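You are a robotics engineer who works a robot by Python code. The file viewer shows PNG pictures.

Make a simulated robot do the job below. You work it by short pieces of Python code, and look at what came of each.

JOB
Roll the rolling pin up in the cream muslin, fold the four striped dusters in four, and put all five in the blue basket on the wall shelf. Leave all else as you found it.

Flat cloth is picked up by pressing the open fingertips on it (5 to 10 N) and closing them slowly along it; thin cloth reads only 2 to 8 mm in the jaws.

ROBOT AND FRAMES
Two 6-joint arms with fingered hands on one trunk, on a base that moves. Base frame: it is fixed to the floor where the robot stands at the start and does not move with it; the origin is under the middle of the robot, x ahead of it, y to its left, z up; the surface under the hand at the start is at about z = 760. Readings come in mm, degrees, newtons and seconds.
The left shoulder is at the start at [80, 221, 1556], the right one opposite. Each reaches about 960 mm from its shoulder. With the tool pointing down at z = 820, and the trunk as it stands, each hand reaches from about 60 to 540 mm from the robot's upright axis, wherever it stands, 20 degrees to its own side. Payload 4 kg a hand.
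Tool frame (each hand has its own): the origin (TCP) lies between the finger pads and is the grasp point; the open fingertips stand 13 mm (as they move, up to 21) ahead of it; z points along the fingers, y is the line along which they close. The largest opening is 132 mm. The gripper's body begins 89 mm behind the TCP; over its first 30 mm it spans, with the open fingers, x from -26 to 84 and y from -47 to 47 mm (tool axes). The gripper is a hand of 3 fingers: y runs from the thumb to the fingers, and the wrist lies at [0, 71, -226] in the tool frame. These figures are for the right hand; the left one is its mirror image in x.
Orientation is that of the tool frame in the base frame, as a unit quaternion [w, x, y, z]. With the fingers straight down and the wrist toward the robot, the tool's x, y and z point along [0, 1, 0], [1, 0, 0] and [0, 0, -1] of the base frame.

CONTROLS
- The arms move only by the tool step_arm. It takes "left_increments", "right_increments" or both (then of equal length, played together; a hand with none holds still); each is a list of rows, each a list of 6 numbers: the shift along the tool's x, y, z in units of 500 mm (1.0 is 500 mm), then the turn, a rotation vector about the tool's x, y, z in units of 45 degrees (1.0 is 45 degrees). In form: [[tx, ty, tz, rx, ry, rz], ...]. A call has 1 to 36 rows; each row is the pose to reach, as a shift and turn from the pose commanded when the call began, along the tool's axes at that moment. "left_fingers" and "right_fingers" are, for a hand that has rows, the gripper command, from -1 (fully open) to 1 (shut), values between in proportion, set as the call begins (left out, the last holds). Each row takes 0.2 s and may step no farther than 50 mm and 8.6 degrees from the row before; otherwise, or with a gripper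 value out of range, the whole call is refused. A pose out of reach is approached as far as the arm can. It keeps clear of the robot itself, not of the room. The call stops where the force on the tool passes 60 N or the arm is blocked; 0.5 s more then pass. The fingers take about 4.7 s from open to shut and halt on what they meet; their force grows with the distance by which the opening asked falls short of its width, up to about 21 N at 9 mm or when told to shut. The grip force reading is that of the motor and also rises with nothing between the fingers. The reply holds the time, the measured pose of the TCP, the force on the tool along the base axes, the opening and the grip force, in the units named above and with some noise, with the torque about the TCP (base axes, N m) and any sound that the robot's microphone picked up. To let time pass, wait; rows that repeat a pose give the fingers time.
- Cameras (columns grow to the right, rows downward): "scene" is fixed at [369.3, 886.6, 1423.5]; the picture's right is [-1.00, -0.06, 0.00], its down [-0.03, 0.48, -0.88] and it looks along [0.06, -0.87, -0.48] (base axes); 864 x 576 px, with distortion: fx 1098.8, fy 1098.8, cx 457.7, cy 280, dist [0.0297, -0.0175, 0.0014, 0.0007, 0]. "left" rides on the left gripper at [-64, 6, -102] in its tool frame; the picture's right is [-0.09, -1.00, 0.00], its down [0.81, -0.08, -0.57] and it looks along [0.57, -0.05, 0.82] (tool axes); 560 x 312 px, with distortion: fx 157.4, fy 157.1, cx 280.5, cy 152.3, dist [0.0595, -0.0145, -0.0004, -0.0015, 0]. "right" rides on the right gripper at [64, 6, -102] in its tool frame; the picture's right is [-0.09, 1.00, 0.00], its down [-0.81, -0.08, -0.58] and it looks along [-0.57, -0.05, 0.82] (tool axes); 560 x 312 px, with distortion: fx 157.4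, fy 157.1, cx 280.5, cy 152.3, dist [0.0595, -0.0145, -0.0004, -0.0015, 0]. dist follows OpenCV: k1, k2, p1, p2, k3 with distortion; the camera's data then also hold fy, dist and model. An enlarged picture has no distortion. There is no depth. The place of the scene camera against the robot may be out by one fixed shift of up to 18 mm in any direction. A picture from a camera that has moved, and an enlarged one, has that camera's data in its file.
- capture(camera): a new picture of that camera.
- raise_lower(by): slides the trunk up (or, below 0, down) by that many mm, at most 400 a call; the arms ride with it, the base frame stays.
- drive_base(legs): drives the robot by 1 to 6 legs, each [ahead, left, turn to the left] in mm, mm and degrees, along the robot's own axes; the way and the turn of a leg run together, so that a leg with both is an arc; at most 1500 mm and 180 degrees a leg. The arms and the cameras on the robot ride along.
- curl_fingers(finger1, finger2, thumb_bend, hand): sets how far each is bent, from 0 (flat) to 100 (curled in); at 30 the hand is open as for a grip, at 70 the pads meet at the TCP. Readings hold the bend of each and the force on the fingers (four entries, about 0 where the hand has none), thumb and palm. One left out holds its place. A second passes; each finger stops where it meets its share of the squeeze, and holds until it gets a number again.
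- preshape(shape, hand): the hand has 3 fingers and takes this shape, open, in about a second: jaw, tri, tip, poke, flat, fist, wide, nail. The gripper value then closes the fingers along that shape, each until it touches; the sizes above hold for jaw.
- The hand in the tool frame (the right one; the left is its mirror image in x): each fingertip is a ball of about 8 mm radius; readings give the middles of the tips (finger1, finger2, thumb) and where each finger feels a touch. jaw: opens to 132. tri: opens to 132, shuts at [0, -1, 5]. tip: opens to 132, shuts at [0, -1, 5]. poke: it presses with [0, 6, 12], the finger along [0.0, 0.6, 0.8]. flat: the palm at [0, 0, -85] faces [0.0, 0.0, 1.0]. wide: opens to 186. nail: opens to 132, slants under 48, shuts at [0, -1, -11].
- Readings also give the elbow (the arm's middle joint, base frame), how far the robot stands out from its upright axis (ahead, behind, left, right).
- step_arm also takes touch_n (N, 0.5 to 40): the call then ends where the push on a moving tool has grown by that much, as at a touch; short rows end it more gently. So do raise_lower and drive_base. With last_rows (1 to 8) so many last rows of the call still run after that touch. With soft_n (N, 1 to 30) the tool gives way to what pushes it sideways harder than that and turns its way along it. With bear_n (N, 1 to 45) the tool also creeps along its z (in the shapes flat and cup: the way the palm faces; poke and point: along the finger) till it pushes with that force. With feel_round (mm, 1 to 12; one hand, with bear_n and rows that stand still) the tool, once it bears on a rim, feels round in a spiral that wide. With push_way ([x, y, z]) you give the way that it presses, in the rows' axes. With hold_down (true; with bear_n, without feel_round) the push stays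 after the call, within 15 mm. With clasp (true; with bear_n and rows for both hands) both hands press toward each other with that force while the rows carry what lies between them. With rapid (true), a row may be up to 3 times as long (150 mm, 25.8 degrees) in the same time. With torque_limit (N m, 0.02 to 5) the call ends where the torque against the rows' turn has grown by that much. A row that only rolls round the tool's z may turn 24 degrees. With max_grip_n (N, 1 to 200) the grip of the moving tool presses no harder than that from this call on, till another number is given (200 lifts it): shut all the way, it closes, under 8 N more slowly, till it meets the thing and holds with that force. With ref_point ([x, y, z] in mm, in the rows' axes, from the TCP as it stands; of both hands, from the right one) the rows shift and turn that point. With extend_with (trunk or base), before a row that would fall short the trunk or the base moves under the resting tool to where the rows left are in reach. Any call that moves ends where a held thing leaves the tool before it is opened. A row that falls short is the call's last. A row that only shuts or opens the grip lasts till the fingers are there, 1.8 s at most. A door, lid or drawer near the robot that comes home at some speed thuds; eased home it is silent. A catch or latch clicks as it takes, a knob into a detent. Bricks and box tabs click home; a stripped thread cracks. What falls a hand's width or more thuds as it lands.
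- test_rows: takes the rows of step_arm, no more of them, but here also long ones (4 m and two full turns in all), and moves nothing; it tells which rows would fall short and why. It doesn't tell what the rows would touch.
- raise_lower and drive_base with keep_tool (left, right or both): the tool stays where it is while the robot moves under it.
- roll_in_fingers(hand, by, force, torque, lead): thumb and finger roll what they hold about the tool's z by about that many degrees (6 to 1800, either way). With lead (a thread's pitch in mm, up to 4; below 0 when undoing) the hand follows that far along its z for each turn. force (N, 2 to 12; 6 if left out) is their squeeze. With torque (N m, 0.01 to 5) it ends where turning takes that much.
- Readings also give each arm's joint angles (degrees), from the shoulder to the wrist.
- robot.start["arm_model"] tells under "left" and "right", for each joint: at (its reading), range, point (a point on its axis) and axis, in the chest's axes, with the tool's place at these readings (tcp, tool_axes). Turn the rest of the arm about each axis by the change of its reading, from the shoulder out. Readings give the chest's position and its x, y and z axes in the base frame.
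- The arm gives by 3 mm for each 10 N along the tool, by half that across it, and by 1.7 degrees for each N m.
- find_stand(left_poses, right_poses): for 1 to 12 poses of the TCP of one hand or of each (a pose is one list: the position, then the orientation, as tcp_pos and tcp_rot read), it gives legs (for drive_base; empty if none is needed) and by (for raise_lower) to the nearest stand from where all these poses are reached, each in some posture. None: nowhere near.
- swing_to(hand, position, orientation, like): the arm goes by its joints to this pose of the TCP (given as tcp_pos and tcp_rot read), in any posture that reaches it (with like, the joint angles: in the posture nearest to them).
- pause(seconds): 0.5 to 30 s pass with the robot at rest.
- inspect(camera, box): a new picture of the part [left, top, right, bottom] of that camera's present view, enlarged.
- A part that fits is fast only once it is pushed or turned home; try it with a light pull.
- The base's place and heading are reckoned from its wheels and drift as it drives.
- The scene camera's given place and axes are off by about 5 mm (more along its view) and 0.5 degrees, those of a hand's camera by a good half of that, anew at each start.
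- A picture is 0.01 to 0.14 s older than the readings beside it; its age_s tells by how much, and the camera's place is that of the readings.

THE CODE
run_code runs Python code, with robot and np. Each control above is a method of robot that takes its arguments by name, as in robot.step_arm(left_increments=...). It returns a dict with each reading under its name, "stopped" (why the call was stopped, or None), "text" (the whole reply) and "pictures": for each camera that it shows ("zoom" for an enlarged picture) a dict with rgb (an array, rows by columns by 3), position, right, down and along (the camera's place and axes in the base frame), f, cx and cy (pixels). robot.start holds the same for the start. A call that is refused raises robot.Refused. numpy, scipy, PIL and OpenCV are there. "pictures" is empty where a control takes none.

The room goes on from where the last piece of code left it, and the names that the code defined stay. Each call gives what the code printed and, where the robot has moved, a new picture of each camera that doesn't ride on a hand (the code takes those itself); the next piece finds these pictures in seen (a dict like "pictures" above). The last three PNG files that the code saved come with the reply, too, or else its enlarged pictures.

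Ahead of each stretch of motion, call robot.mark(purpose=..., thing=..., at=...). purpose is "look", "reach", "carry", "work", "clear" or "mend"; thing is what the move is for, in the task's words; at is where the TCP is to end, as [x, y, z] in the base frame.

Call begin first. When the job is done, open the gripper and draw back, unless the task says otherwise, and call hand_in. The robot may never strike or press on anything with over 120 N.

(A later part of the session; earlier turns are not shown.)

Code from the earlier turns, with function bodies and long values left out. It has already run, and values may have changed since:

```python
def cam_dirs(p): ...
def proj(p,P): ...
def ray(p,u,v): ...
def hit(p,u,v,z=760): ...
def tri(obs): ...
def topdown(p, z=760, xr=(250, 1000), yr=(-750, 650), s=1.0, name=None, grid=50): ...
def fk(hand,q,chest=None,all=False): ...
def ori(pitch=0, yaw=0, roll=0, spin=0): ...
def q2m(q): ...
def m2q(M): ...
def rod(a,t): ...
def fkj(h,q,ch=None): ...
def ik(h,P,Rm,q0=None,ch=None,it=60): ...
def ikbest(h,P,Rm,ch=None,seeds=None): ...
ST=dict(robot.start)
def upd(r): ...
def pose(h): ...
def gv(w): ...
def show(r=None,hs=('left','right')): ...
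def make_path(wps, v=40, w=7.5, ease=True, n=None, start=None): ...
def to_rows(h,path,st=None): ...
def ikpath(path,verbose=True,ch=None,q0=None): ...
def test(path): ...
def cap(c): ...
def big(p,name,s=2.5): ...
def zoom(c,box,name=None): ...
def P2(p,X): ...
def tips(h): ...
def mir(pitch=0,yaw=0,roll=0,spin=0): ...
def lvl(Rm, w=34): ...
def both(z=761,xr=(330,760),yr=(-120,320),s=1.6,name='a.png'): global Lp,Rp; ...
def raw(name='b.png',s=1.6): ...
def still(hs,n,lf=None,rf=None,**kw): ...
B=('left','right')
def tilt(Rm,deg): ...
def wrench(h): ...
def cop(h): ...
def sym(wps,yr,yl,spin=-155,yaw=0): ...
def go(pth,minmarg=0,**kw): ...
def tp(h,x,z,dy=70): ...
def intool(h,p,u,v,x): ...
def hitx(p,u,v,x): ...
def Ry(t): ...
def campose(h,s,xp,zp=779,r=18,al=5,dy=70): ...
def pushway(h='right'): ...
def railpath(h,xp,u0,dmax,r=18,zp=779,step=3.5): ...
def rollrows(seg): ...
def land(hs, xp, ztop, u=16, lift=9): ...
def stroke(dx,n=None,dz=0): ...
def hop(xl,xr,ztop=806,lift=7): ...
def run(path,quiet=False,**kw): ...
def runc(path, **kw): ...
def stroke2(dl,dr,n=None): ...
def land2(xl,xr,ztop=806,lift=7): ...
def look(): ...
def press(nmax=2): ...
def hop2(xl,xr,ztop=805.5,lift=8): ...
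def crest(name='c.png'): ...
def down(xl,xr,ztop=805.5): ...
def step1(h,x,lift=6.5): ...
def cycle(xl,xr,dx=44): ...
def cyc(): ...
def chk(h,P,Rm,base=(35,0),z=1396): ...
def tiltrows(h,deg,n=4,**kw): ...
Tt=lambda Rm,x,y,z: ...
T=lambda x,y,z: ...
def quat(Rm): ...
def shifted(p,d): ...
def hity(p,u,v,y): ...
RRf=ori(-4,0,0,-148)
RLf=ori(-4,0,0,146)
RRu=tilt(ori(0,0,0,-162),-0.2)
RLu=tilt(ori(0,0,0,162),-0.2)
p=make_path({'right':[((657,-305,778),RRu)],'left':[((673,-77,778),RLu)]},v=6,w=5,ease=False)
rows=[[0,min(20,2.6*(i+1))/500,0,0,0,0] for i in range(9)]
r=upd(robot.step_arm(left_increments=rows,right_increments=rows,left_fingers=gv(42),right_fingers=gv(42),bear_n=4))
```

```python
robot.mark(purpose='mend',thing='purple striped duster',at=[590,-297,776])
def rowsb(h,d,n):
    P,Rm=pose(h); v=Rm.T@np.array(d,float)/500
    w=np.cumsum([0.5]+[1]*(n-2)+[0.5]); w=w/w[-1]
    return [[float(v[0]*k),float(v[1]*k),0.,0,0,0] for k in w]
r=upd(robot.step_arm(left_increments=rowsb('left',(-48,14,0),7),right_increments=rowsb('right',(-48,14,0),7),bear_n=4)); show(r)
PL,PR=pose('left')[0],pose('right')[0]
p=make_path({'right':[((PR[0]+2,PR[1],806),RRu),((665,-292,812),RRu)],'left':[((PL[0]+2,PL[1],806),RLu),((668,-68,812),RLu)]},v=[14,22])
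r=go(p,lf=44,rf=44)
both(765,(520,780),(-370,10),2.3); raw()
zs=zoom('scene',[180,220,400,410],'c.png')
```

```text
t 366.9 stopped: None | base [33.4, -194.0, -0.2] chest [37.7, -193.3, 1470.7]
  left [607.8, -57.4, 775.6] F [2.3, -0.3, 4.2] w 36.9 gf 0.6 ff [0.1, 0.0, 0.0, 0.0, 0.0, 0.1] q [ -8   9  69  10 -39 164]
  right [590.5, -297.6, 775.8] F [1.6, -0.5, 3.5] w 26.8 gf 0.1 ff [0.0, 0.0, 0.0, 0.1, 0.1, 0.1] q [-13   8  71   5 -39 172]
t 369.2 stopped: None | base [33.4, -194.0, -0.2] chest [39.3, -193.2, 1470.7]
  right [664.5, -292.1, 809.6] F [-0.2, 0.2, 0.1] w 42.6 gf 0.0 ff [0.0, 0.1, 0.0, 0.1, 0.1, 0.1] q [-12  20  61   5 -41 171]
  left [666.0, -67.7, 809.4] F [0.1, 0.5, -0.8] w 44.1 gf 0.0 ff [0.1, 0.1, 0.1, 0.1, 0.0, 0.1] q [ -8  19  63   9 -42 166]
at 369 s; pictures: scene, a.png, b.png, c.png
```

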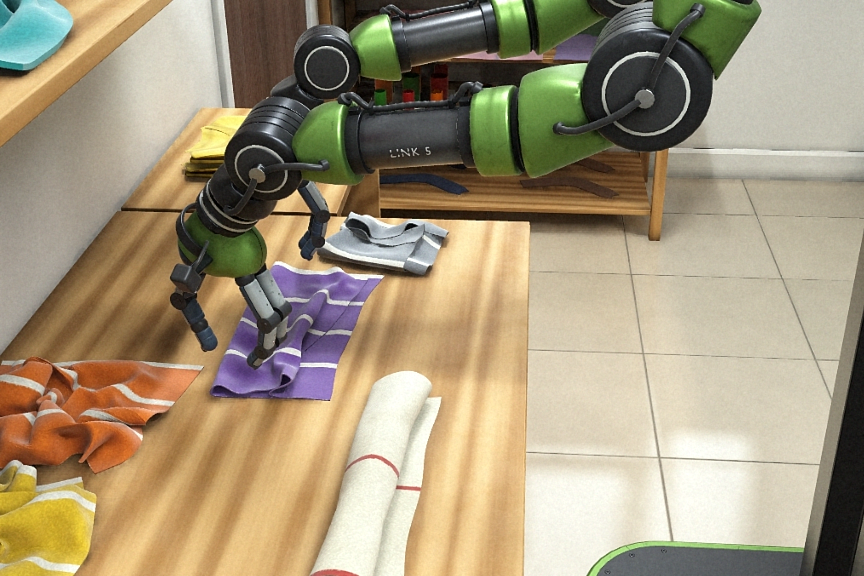

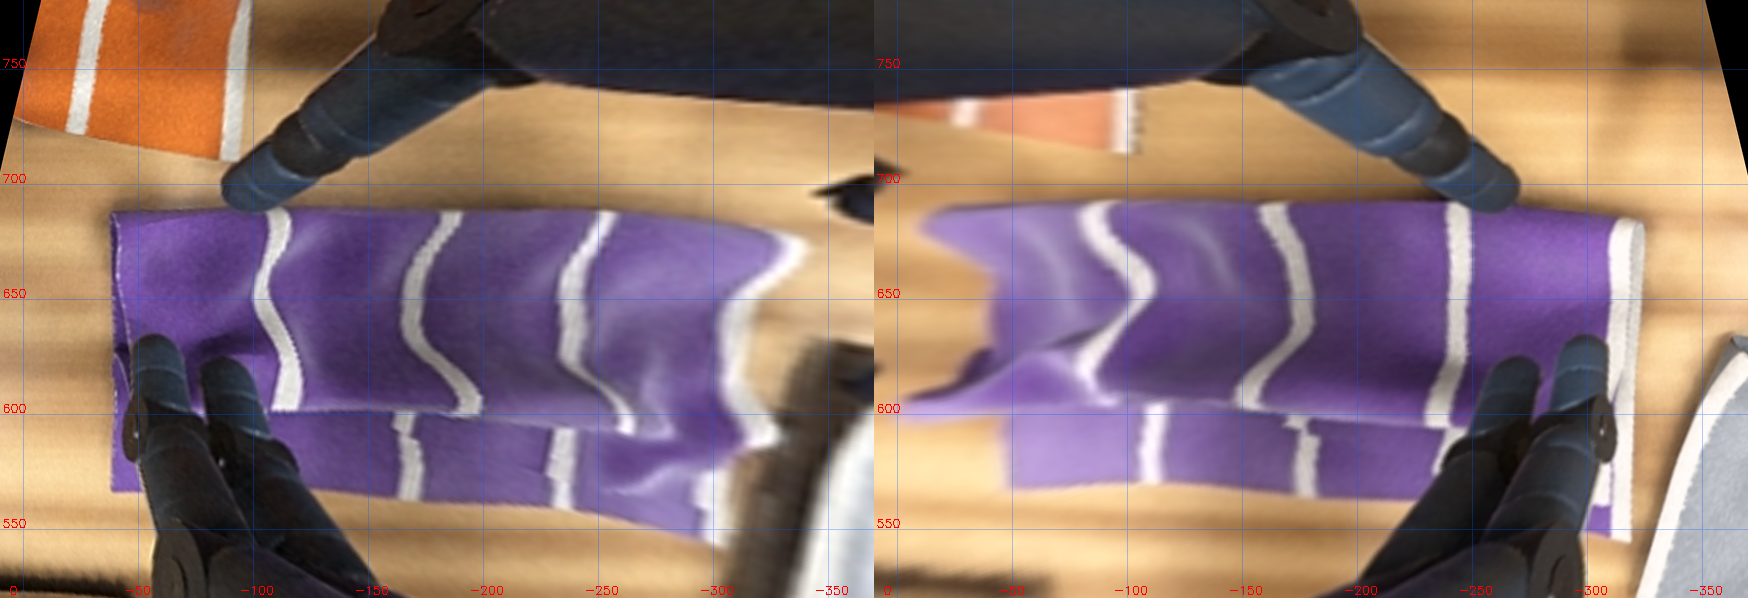

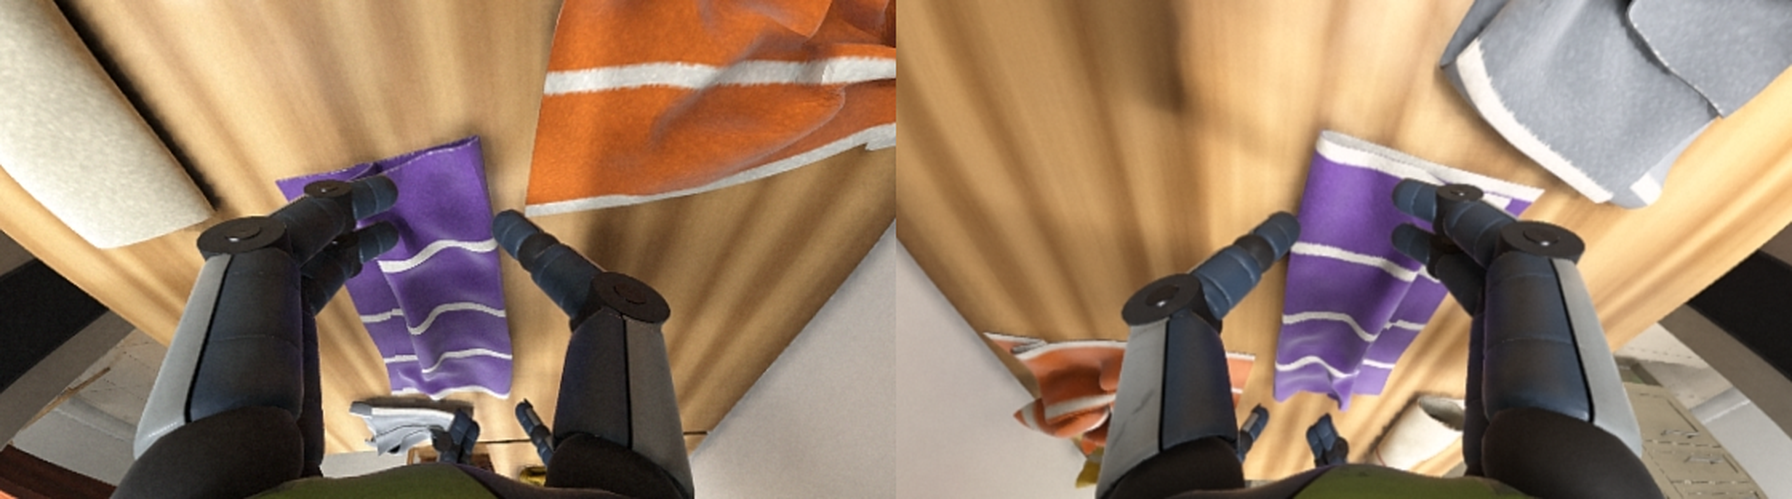

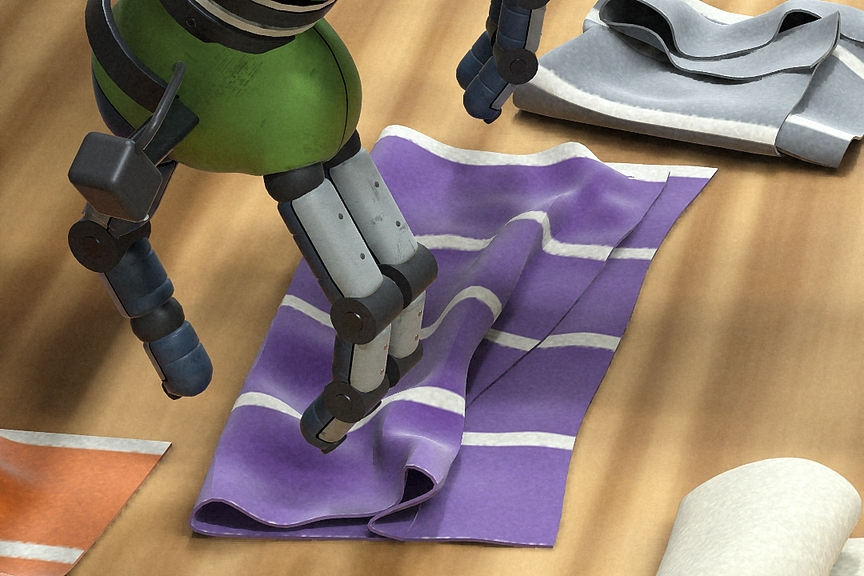

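```python
RRc=tilt(ori(0,0,0,-160),-1.5); RLc=tilt(ori(0,0,0,160),-1.5)
p=make_path({'right':[((670,-295,795),RRc),((670,-295,777.5),RRc)],'left':[((671,-66,795),RLc),((671,-66,777.5),RLc)]},v=12,ease=False)
r=go(p,quiet=True)
Z0={h:wrench(h) for h in B}
r=still(B,5,bear_n=8); print(cop('left'),cop('right')); print(tips('left').round(1),tips('right').round(1))
both(765,(520,780),(-370,10),2.3)
```

```text
t 372.5 stopped: None | base [33.4, -194.0, -0.2] chest [36.5, -193.2, 1470.8]
  left [672.5, -65.8, 774.9] F [-1.5, 0.5, 9.7] w 43.4 gf 0.0 ff [0.0, 0.1, 0.1, 0.0, 4.9, 0.0] q [ -8  24  49  13 -35 160]
  right [671.1, -293.5, 775.3] F [-1.4, -0.1, 8.5] w 44.9 gf 0.0 ff [0.1, 0.0, 0.0, 0.1, 2.2, 0.0] q [-12  25  47  10 -34 165]
{'f': array([ 0.6,  2.5, -9.8]), 'm': array([ 0.002, -0.022, -0.011]), 'y': np.float64(-3.5), 'x': np.float64(-3.0)} {'f': array([-0.2,  1.9, -8.2]), 'm': array([-0.048,  0.131,  0.013]), 'y': np.float64(2.8), 'x': np.float64(16.4)}
[[648.9 -42.9 771.1]
 [639.8 -65.5 770.7]
 [701.1 -75.9 769.7]] [[ 646.8 -314.7  770.5]
 [ 638.9 -292.4  771.3]
 [ 700.  -282.9  770.7]]
at 372 s; pictures: scene, a.png
```

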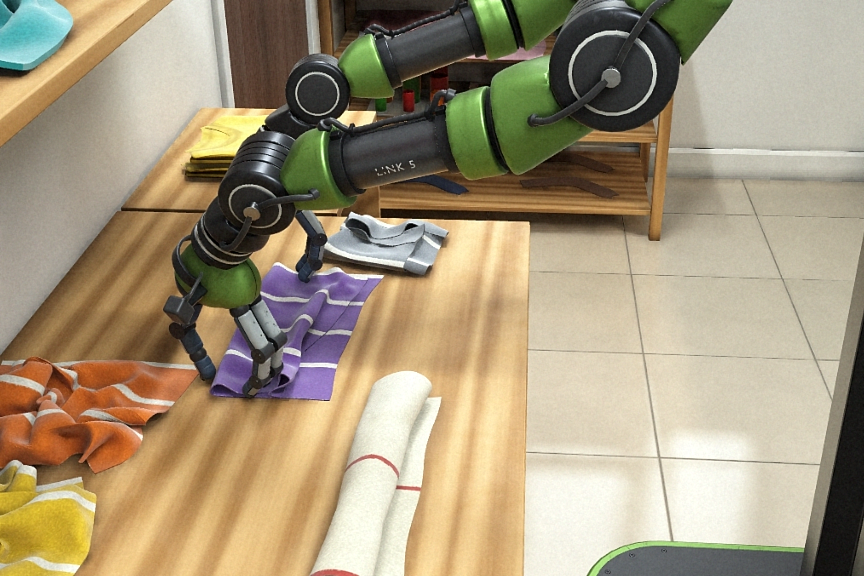

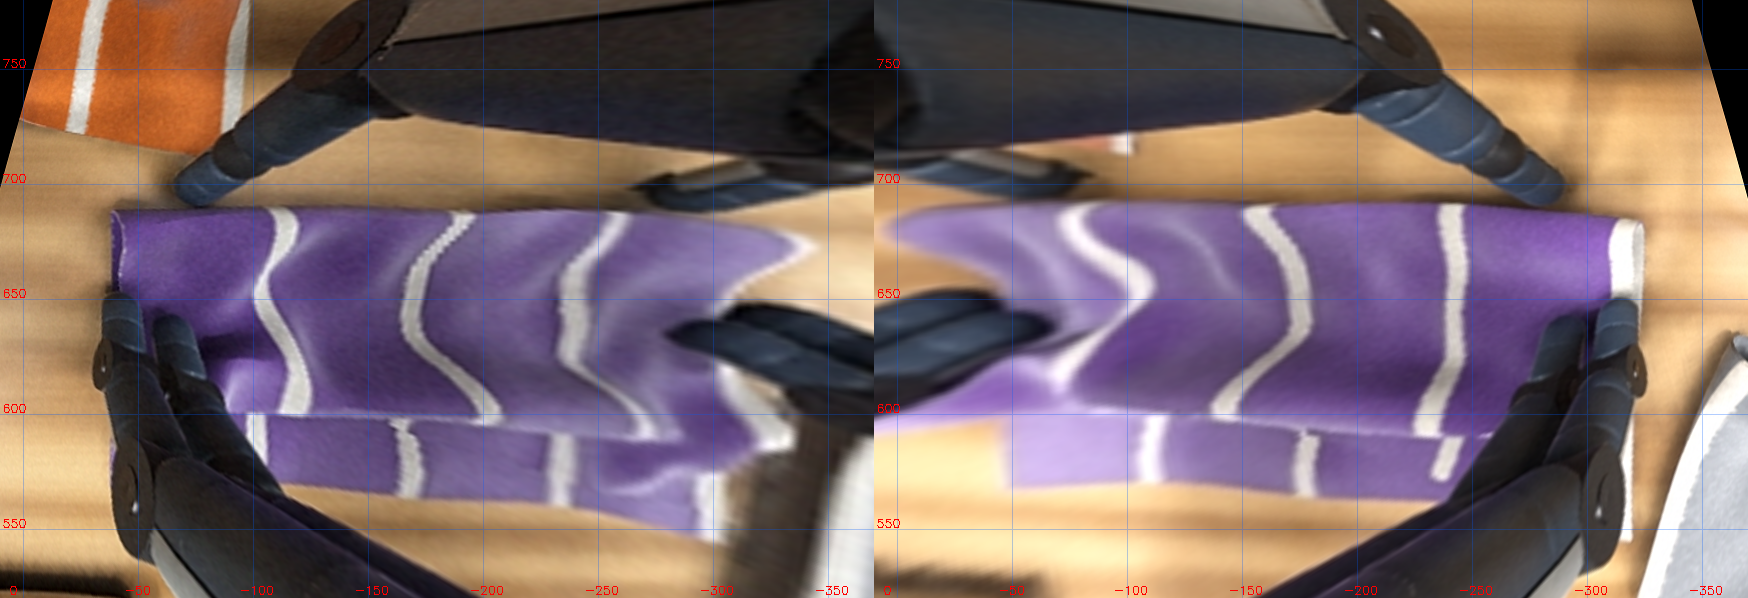

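```python
r=still(B,7,lf=0,rf=0,bear_n=8); print(ST['left_fingertips'],ST['right_fingertips'])
zl=zoom('left',[205,75,355,185],'a.png'); zr=zoom('right',[205,75,355,185],'b.png')
zs=zoom('scene',[180,290,350,410],'c.png')
```

```text
t 376.4 stopped: None | base [33.4, -194.0, -0.2] chest [36.8, -193.3, 1470.8]
  left [672.3, -66.0, 774.4] F [-1.4, -2.4, 8.5] w 0.0 gf 21.2 ff [0.2, 0.0, 0.0, 0.0, 0.1, 0.0] q [ -8  23  49  12 -35 160]
  right [671.1, -293.0, 775.8] F [-1.5, 2.6, 7.7] w 5.0 gf 20.7 ff [0.0, 0.0, 0.0, 0.1, 0.0, 0.0] q [-12  25  47  10 -34 165]
[[-11.9, 5.7, 5.3], [11.4, 8.1, 4.1], [-0.1, -7.4, 4.3]] [[11.8, 14.4, 3.5], [-11.7, 11.4, 4.1], [0.1, -1.8, 1.7]]
at 376 s; pictures: scene, a.png, b.png, c.png
```

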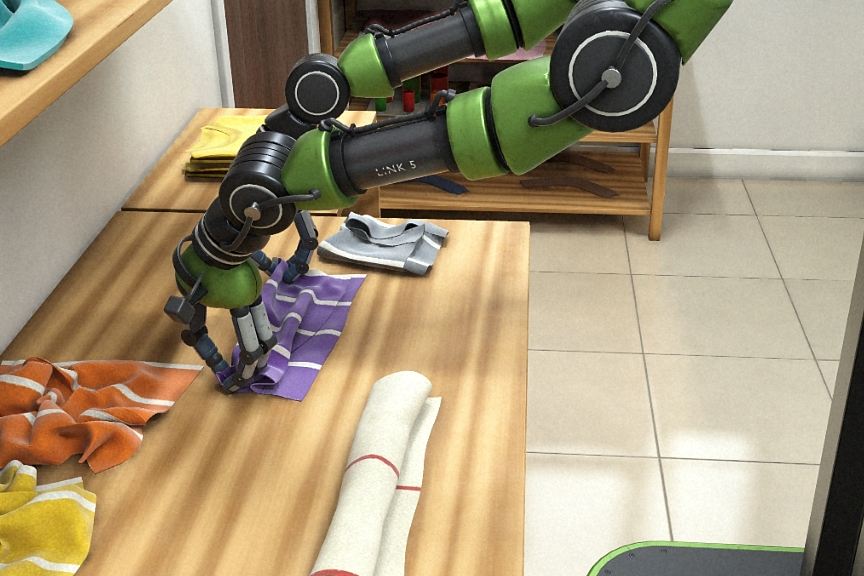

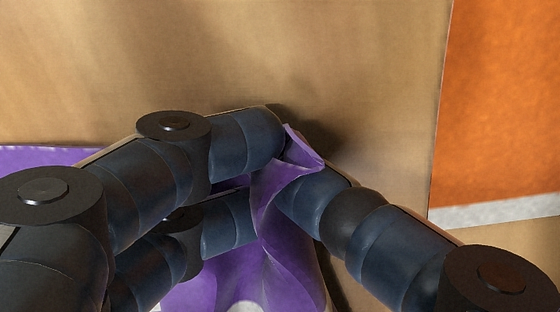

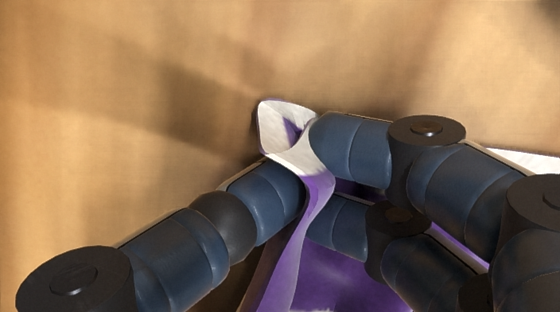

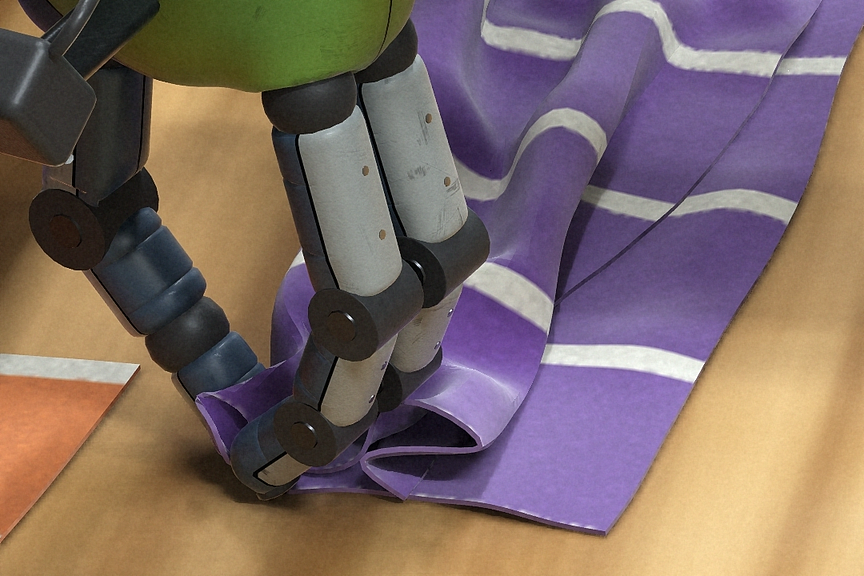

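```python
RRh=ori(14,0,0,-154); RLh=ori(14,0,0,154)
p=make_path({'right':[((674,-291,805),ori(2,0,0,-159)),((712,-291,915),RRh)],'left':[((675,-68,805),ori(2,0,0,159)),((712,-68,915),RLh)]},v=[14,24]); ikpath(p)
r=runc(p); show(r)
both(761,(560,820),(-370,10),2.3); raw()
zs=zoom('scene',[60,190,360,420],'c.png')
```

```text
right rows 10 min margin 8 at 2 max err 0.1 max dq 5 q_end [-11  17  78  12 -43 158] wrist end [ 596. -322. 1119.] wrist xmax [ 609. -316. 1006.]
left rows 10 min margin 12 at 0 max err 0.1 max dq 5 q_end [ -7  16  79  15 -45 154] wrist end [ 596.  -37. 1119.] wrist xmax [ 609.  -45. 1005.]
t 379.0 stopped: None | base [33.4, -194.0, -0.2] chest [39.4, -193.1, 1470.7]
  left [710.5, -67.1, 910.2] F [0.3, -1.0, -0.3] w 0.0 gf 20.8 ff [0.1, 0.1, 0.0, 0.0, 0.0, 0.0] q [ -7  15  80  15 -45 154]
  right [710.9, -291.9, 911.2] F [0.9, 1.4, 0.0] w 4.6 gf 21.0 ff [0.0, 0.1, 0.0, 0.0, 0.1, 0.1] q [-11  16  79  11 -43 158]
at 380 s; pictures: scene, a.png, b.png, c.png
```

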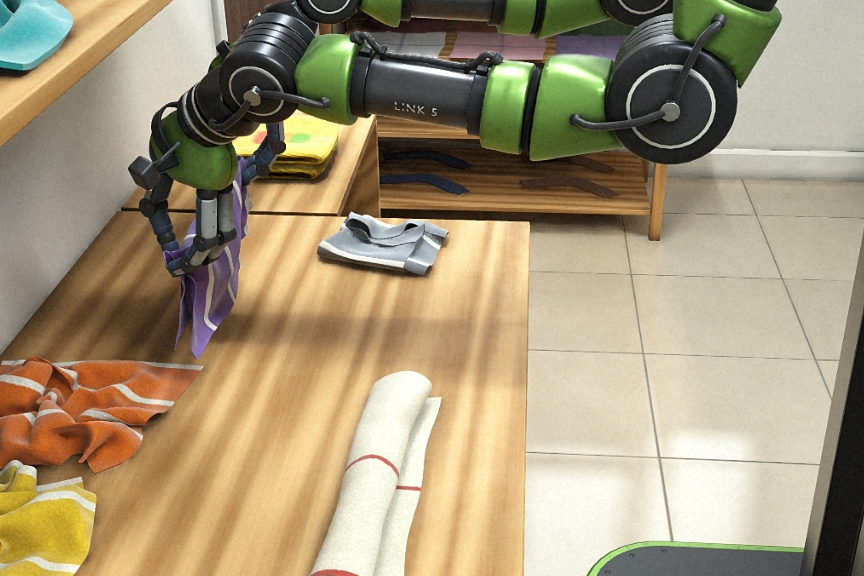

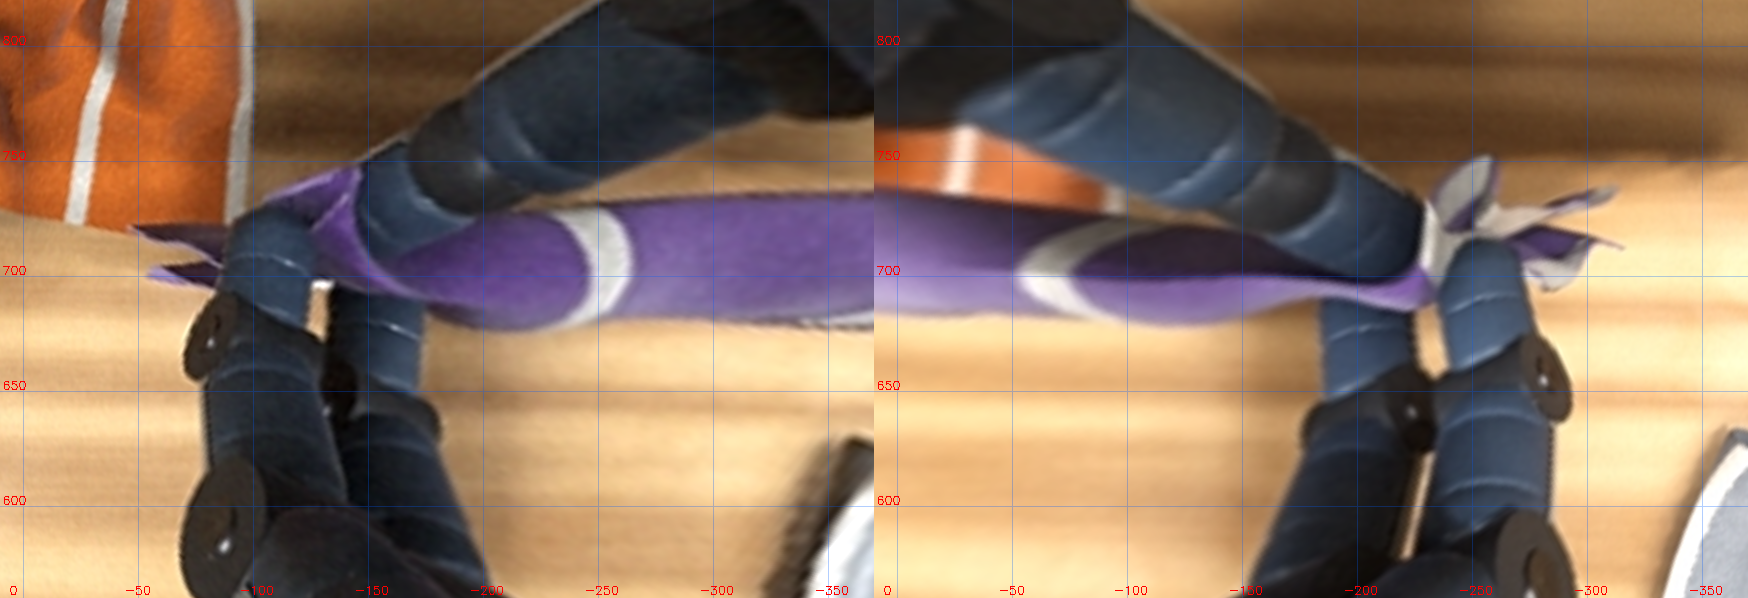

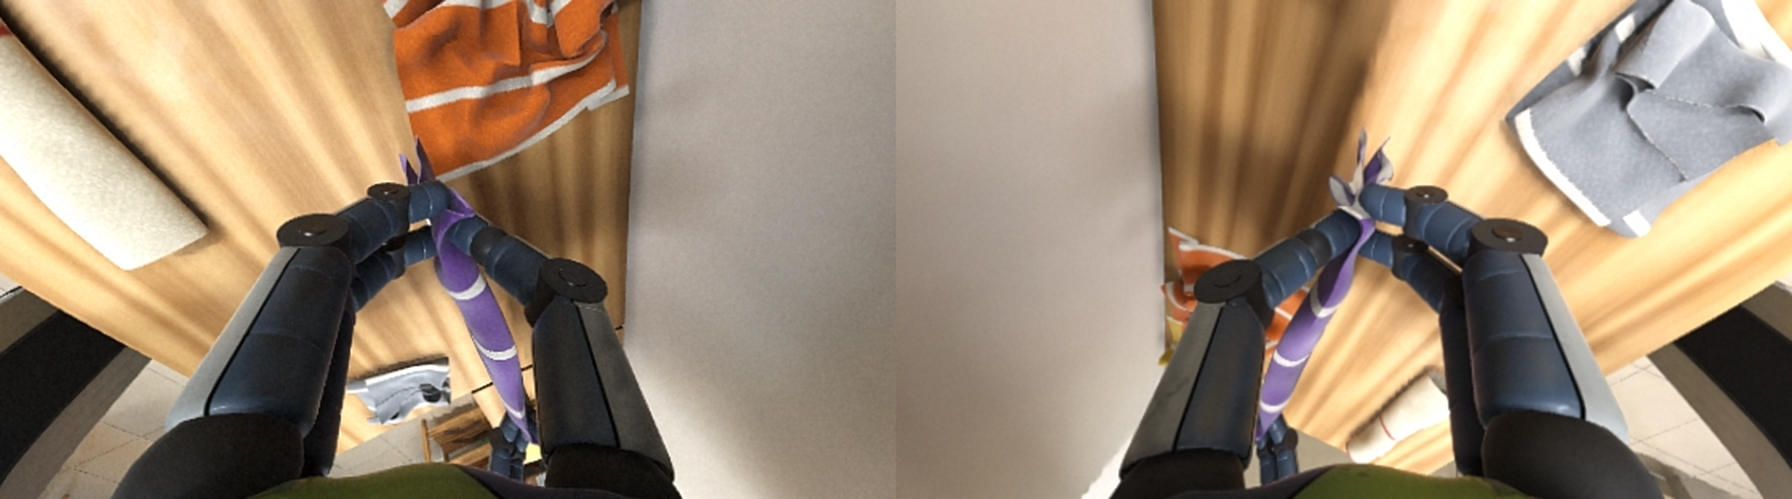

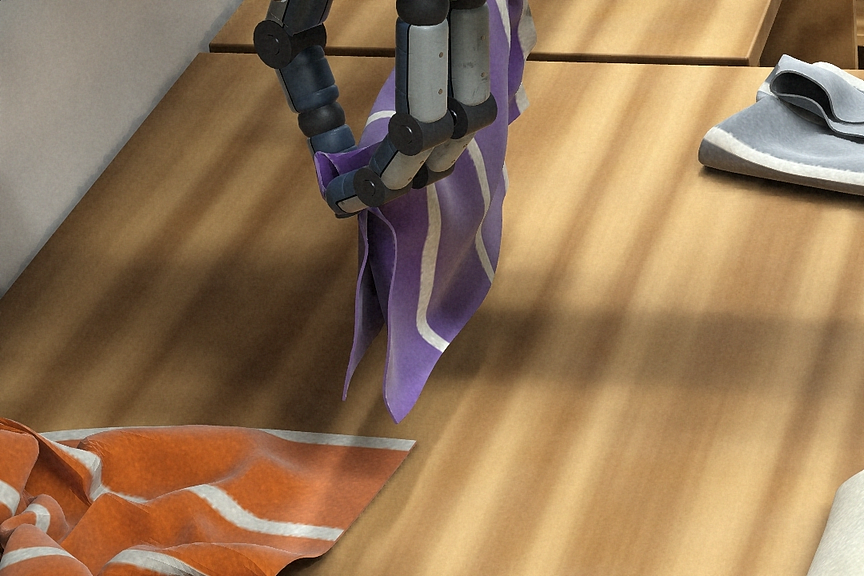

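```python
RRl=ori(18,0,0,-150); RLl=ori(18,0,0,150)
wp=[(712,888),(670,866),(615,828),(558,792)]
p=make_path({'right':[((x,-288,z),R_) for (x,z),R_ in zip(wp,(RRh,RRh,RRl,RRl))],'left':[((x,-65,z),R_) for (x,z),R_ in zip(wp,(RLh,RLh,RLl,RLl))]},v=[18,22,22,18]); ikpath(p)
r=runc(p); show(r)
both(763,(500,760),(-370,10),2.3); raw()
zs=zoom('scene',[170,220,410,420],'c.png')
```

```text
right rows 13 min margin 14 at 0 max err 0.0 max dq 3 q_end [-16  -5  84  15 -23 152] wrist end [ 430. -323.  988.] wrist xmax [ 596. -319. 1096.]
left rows 13 min margin 19 at 0 max err 0.0 max dq 4 q_end [-10  -7  85  25 -25 139] wrist end [430. -30. 988.] wrist xmax [ 596.  -36. 1108.]
t 383.4 stopped: None | base [33.4, -194.0, -0.2] chest [37.5, -193.2, 1470.7]
  left [558.9, -65.2, 791.3] F [0.4, 0.1, 0.7] w 0.0 gf 20.8 ff [0.0, 0.0, 0.1, 0.1, 0.1, 0.0] q [-10  -7  86  25 -24 139]
  right [558.1, -287.7, 791.6] F [0.9, -0.2, 0.4] w 4.6 gf 20.8 ff [0.1, 0.0, 0.0, 0.0, 0.0, 0.0] q [-16  -6  84  16 -23 151]
at 383 s; pictures: scene, a.png, b.png, c.png
```

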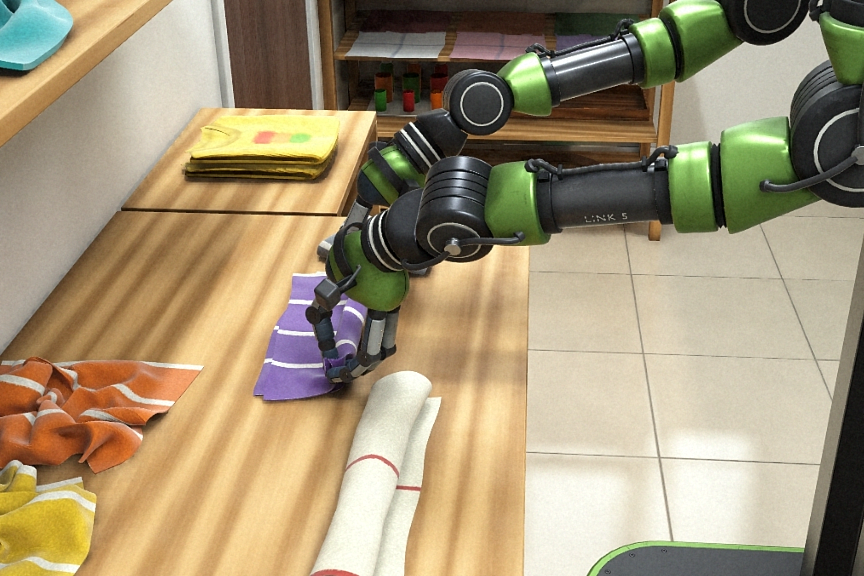

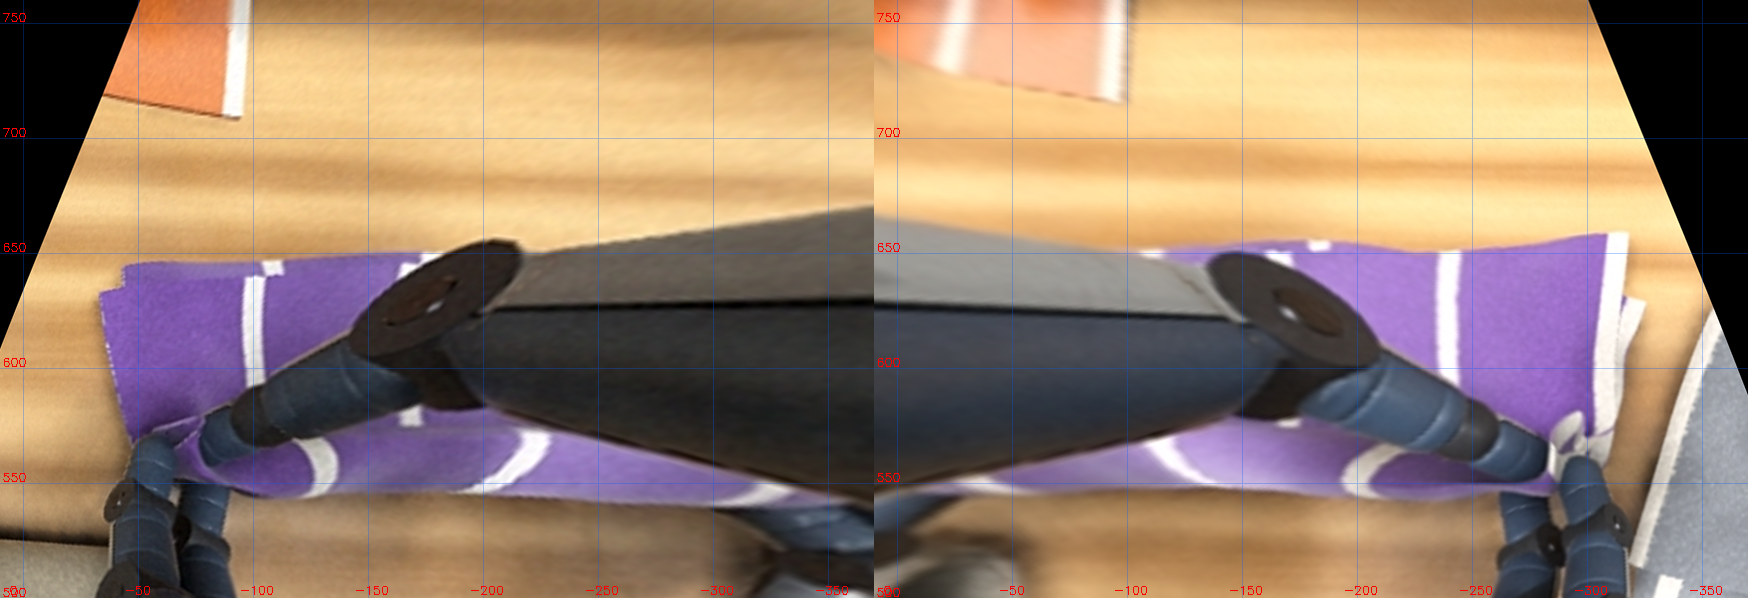

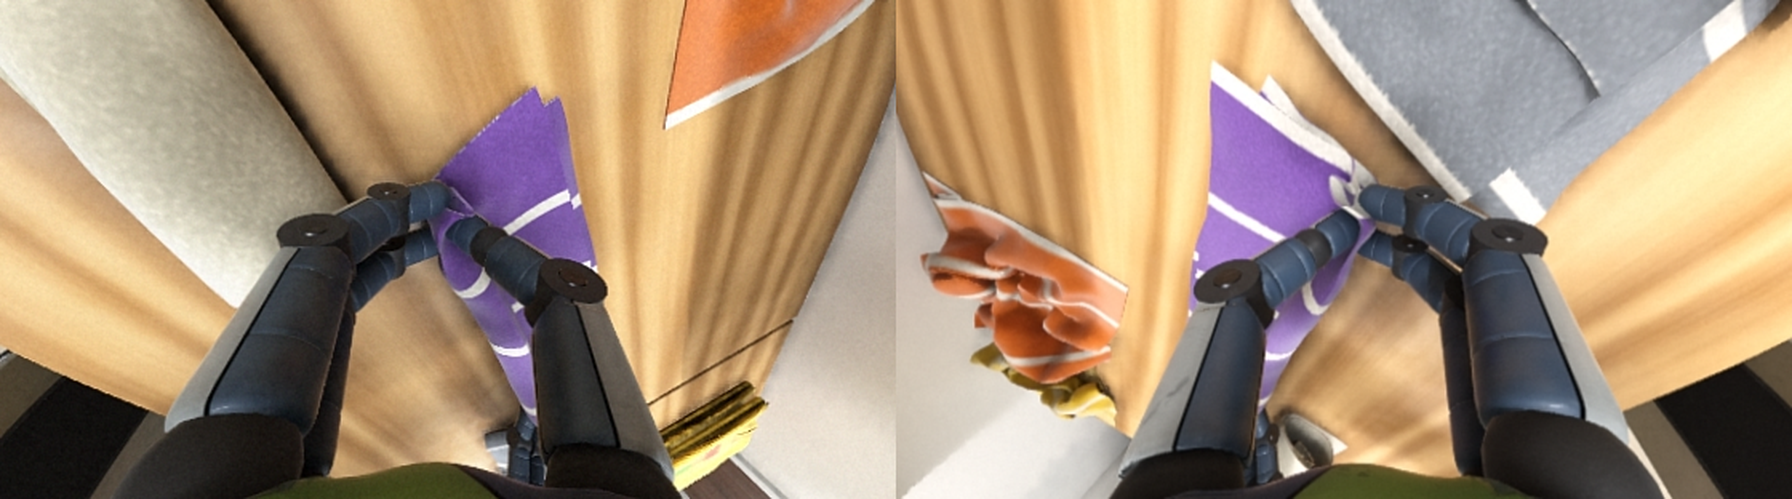

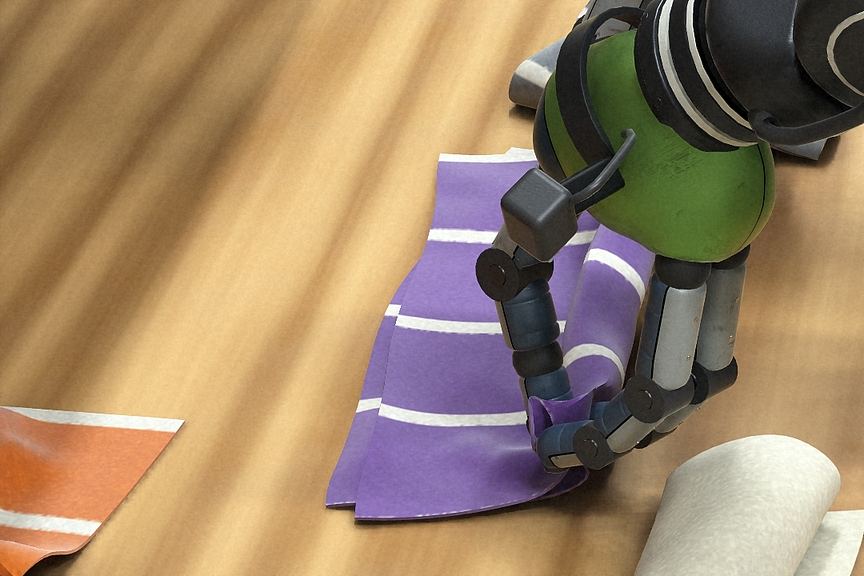

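```python
robot.mark(purpose='clear',thing='purple striped duster',at=[545,-310,845])
p=make_path({'right':[((558,-288,795),RRl),((550,-288,835),RRl)],'left':[((558,-65,795),RLl),((550,-65,835),RLl)]},v=[1.2,14],ease=False)
r=go(p,lf=22,rf=24)
both(765,(480,720),(-370,10),2.3); raw()
zs=zoom('scene',[200,220,440,420],'c.png')
```

```text
t 385.3 stopped: None | base [33.4, -194.0, -0.2] chest [37.4, -193.2, 1470.7]
  right [550.3, -288.4, 835.5] F [0.5, -0.1, 0.6] w 24.3 gf 0.1 ff [0.0, 0.0, 0.0, 0.0, 0.0, 0.0] q [-17  -9  94  10 -30 158]
  left [549.6, -64.8, 835.4] F [0.0, 0.2, 0.0] w 21.8 gf 0.2 ff [0.1, 0.0, 0.1, 0.1, 0.0, 0.1] q [-10 -10  96  19 -31 146]
at 385 s; pictures: scene, a.png, b.png, c.png
```

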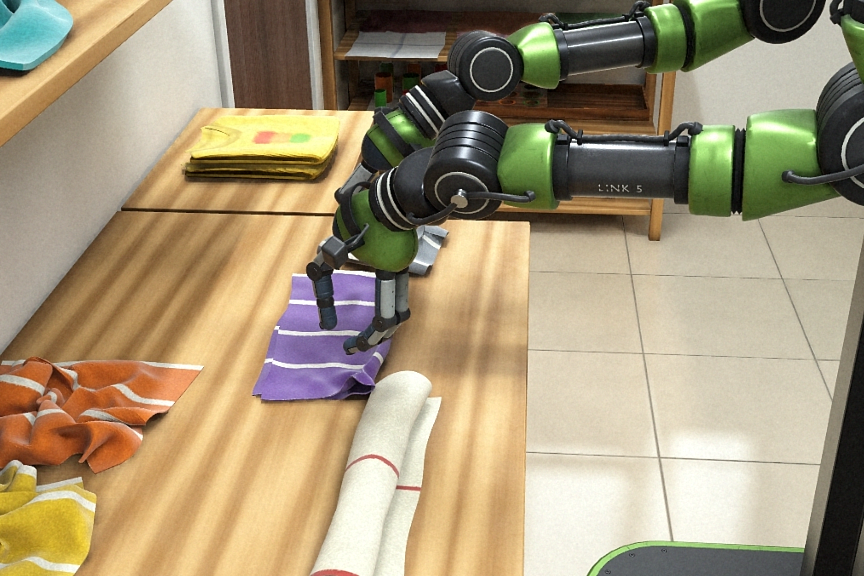

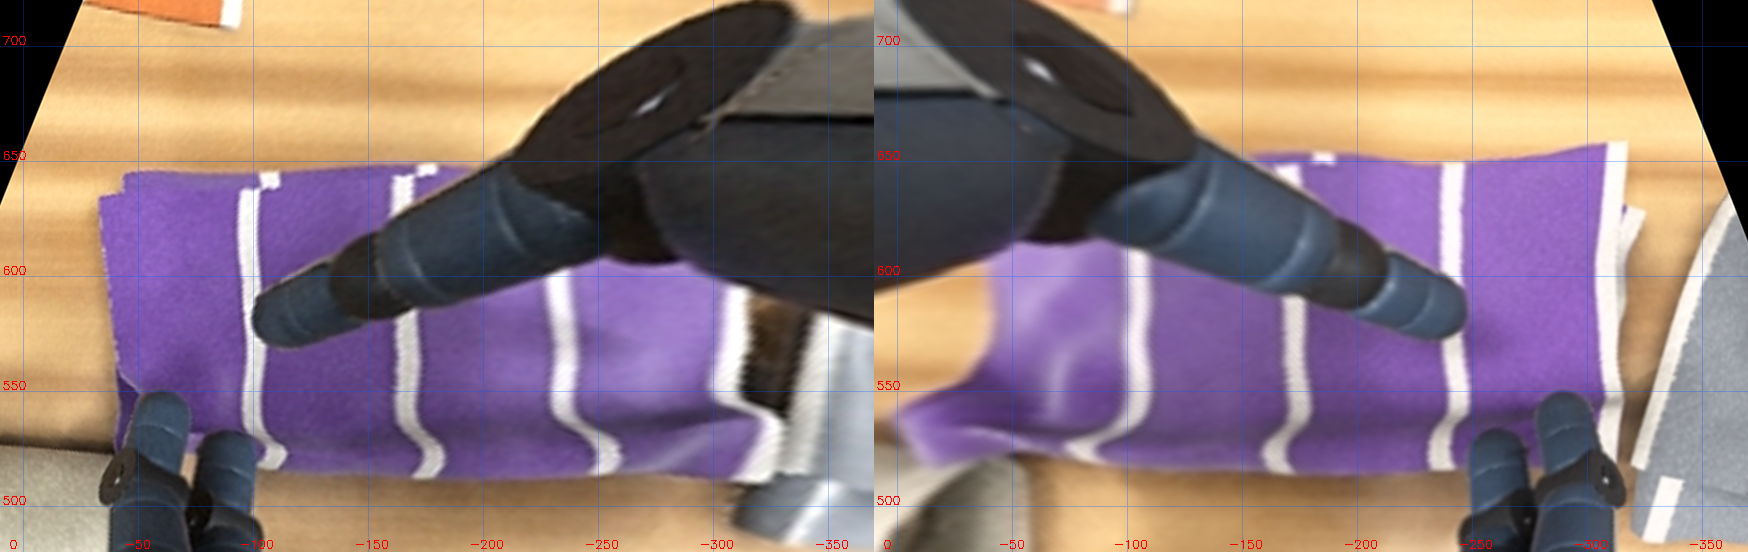

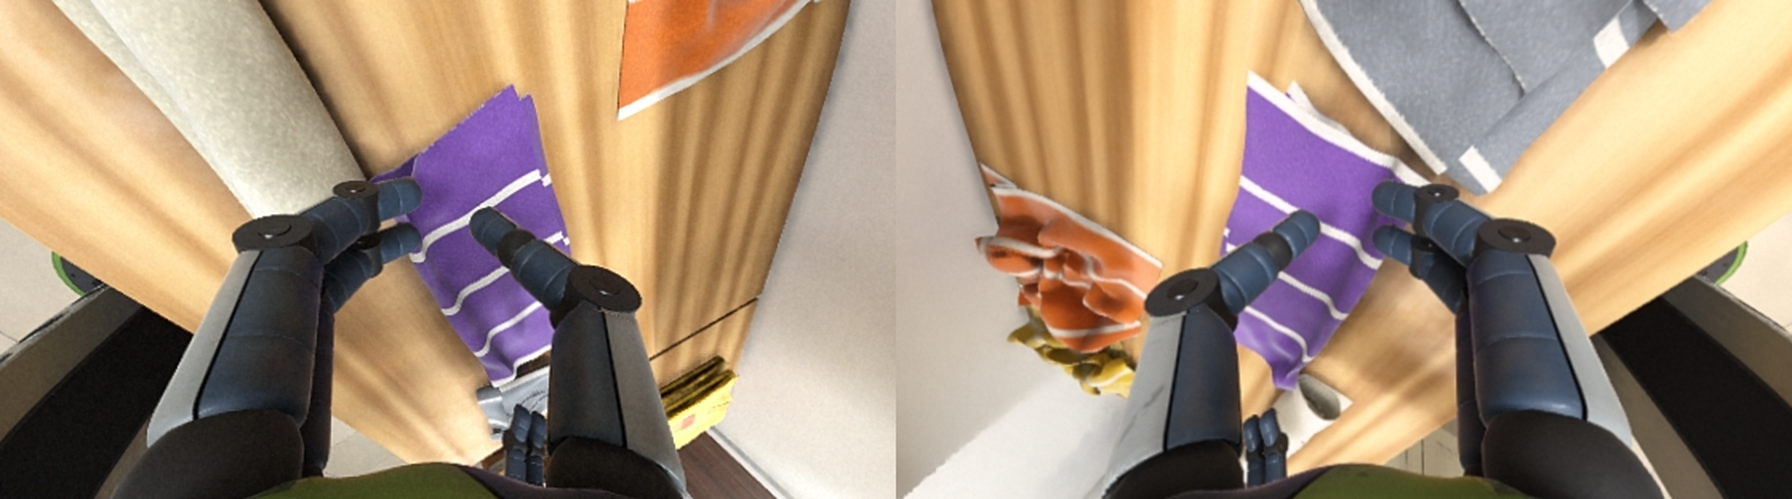

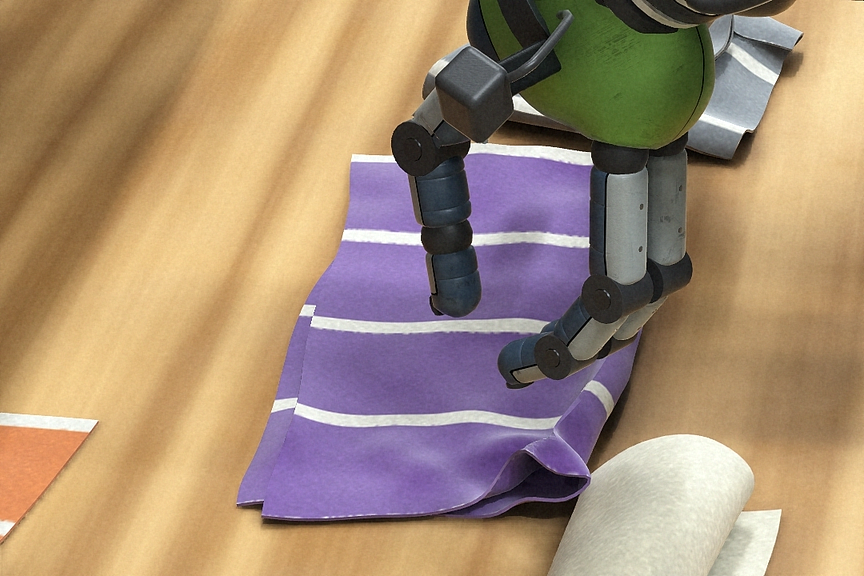

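```python
robot.mark(purpose='reach',thing='purple striped duster',at=[582,-178,776])
RM=tilt(ori(0,0,0,-90),-0.3); RLw=ori(0,0,0,150)
p=make_path({'right':[((575,-215,830),ori(5,0,0,-108)),((582,-178,800),RM),((582,-178,778),RM)],'left':[((590,20,865),ori(5,0,0,150)),((610,60,868),RLw),((615,70,868),RLw)]},v=[30,26,12]); ikpath(p)
r=go(p,rf=44,lf=40,quiet=True)
Z0={h:wrench(h) for h in B}
r=still(['right'],5,bear_n=9); print(cop('right'),tips('right').round(1))
Rp=cap('right'); topdown(Rp,765,(480,700),(-340,-20),2.6,'a.png')
```

```text
right rows 13 min margin 19 at 0 max err 0.1 max dq 9 q_end [-20  23  49  42 -64  94] wrist end [ 582. -248. 1004.] wrist xmax [ 582. -248. 1016.]
left rows 13 min margin 27 at 0 max err 0.1 max dq 4 q_end [ 10  10  84  27 -64 134] wrist end [ 554.  105. 1094.] wrist xmax [ 554.  105. 1094.]
t 390.6 stopped: None | base [33.4, -194.0, -0.2] chest [38.1, -192.4, 1470.7]
  right [581.3, -177.4, 776.0] F [-1.1, 0.2, 7.6] w 43.5 gf 0.0 ff [0.1, 0.0, 0.1, 0.0, 0.1, 0.0] q [-20  22  51  42 -64  94]
{'f': array([-0.9, -0.1, -7.4]), 'm': array([ 0.15, -0.07, -0.03]), 'y': np.float64(-20.2), 'x': np.float64(-7.8)} [[ 593.3 -207.5  770.9]
 [ 569.7 -207.4  770.9]
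 [ 581.6 -146.8  771.1]]
at 391 s; pictures: scene, a.png
```

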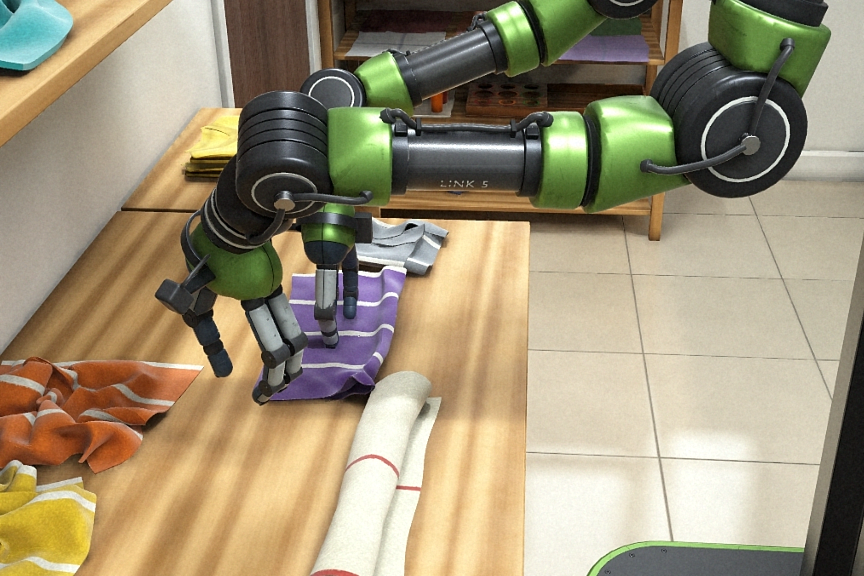

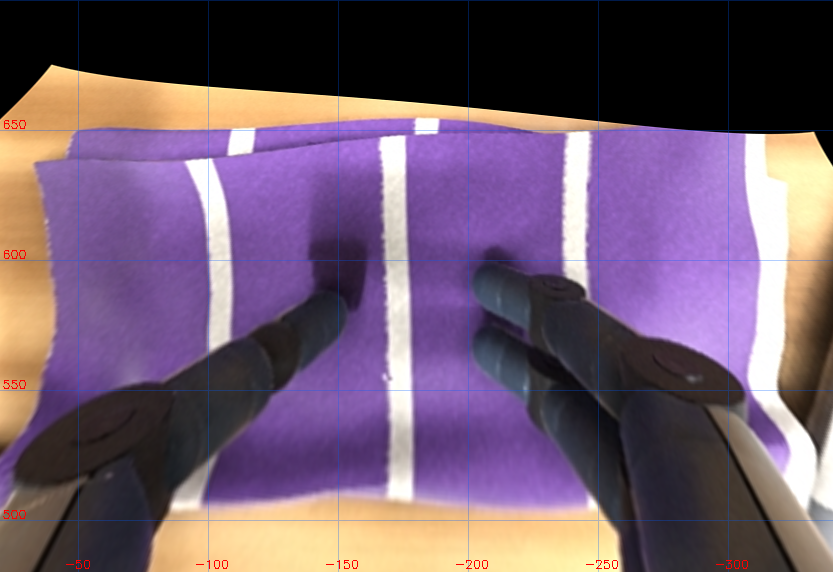

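```python
r=tiltrows('right',0.45,n=3,bear_n=9)
c=cop('right')
if abs(c['y'])<17:
    r=still(['right'],7,rf=0,bear_n=9); print(cop('right'),ST['right_fingertips'])
Rp=cap('right'); topdown(Rp,765,(480,700),(-340,-20),2.6,'a.png')
zs=zoom('scene',[230,240,430,410],'c.png')
```

```text
t 391.5 stopped: None | base [33.4, -194.0, -0.2] chest [37.6, -192.5, 1470.8]
  right [581.4, -177.7, 775.6] F [-1.9, -0.2, 9.7] w 44.5 gf 0.1 ff [0.0, 0.0, 0.0, 0.1, 0.0, 0.1] q [-20  22  50  42 -64  94]
{'f': array([-1.7,  0.3, -9.5]), 'm': array([-0.01, -0.14, -0.05]), 'y': np.float64(0.6), 'x': np.float64(-12.4)} [770.5 770.5 770.7]
t 395.9 stopped: None | base [33.4, -194.0, -0.2] chest [37.8, -192.5, 1470.7]
  right [582.1, -177.7, 774.7] F [-0.5, -0.5, 9.3] w 3.8 gf 20.6 ff [0.1, 0.1, 0.0, 0.0, 0.0, 0.0] q [-20  22  50  42 -64  93]
{'f': array([-0.3,  0.6, -9.1]), 'm': array([ 0.03, -0.09, -0.03]), 'y': np.float64(-4.2), 'x': np.float64(-9.5)} [[11.7, 1.6, 3.6], [-11.2, 3.4, 4.3], [0.2, -11.1, 3.4]]
at 396 s; pictures: scene, a.png, c.png
```

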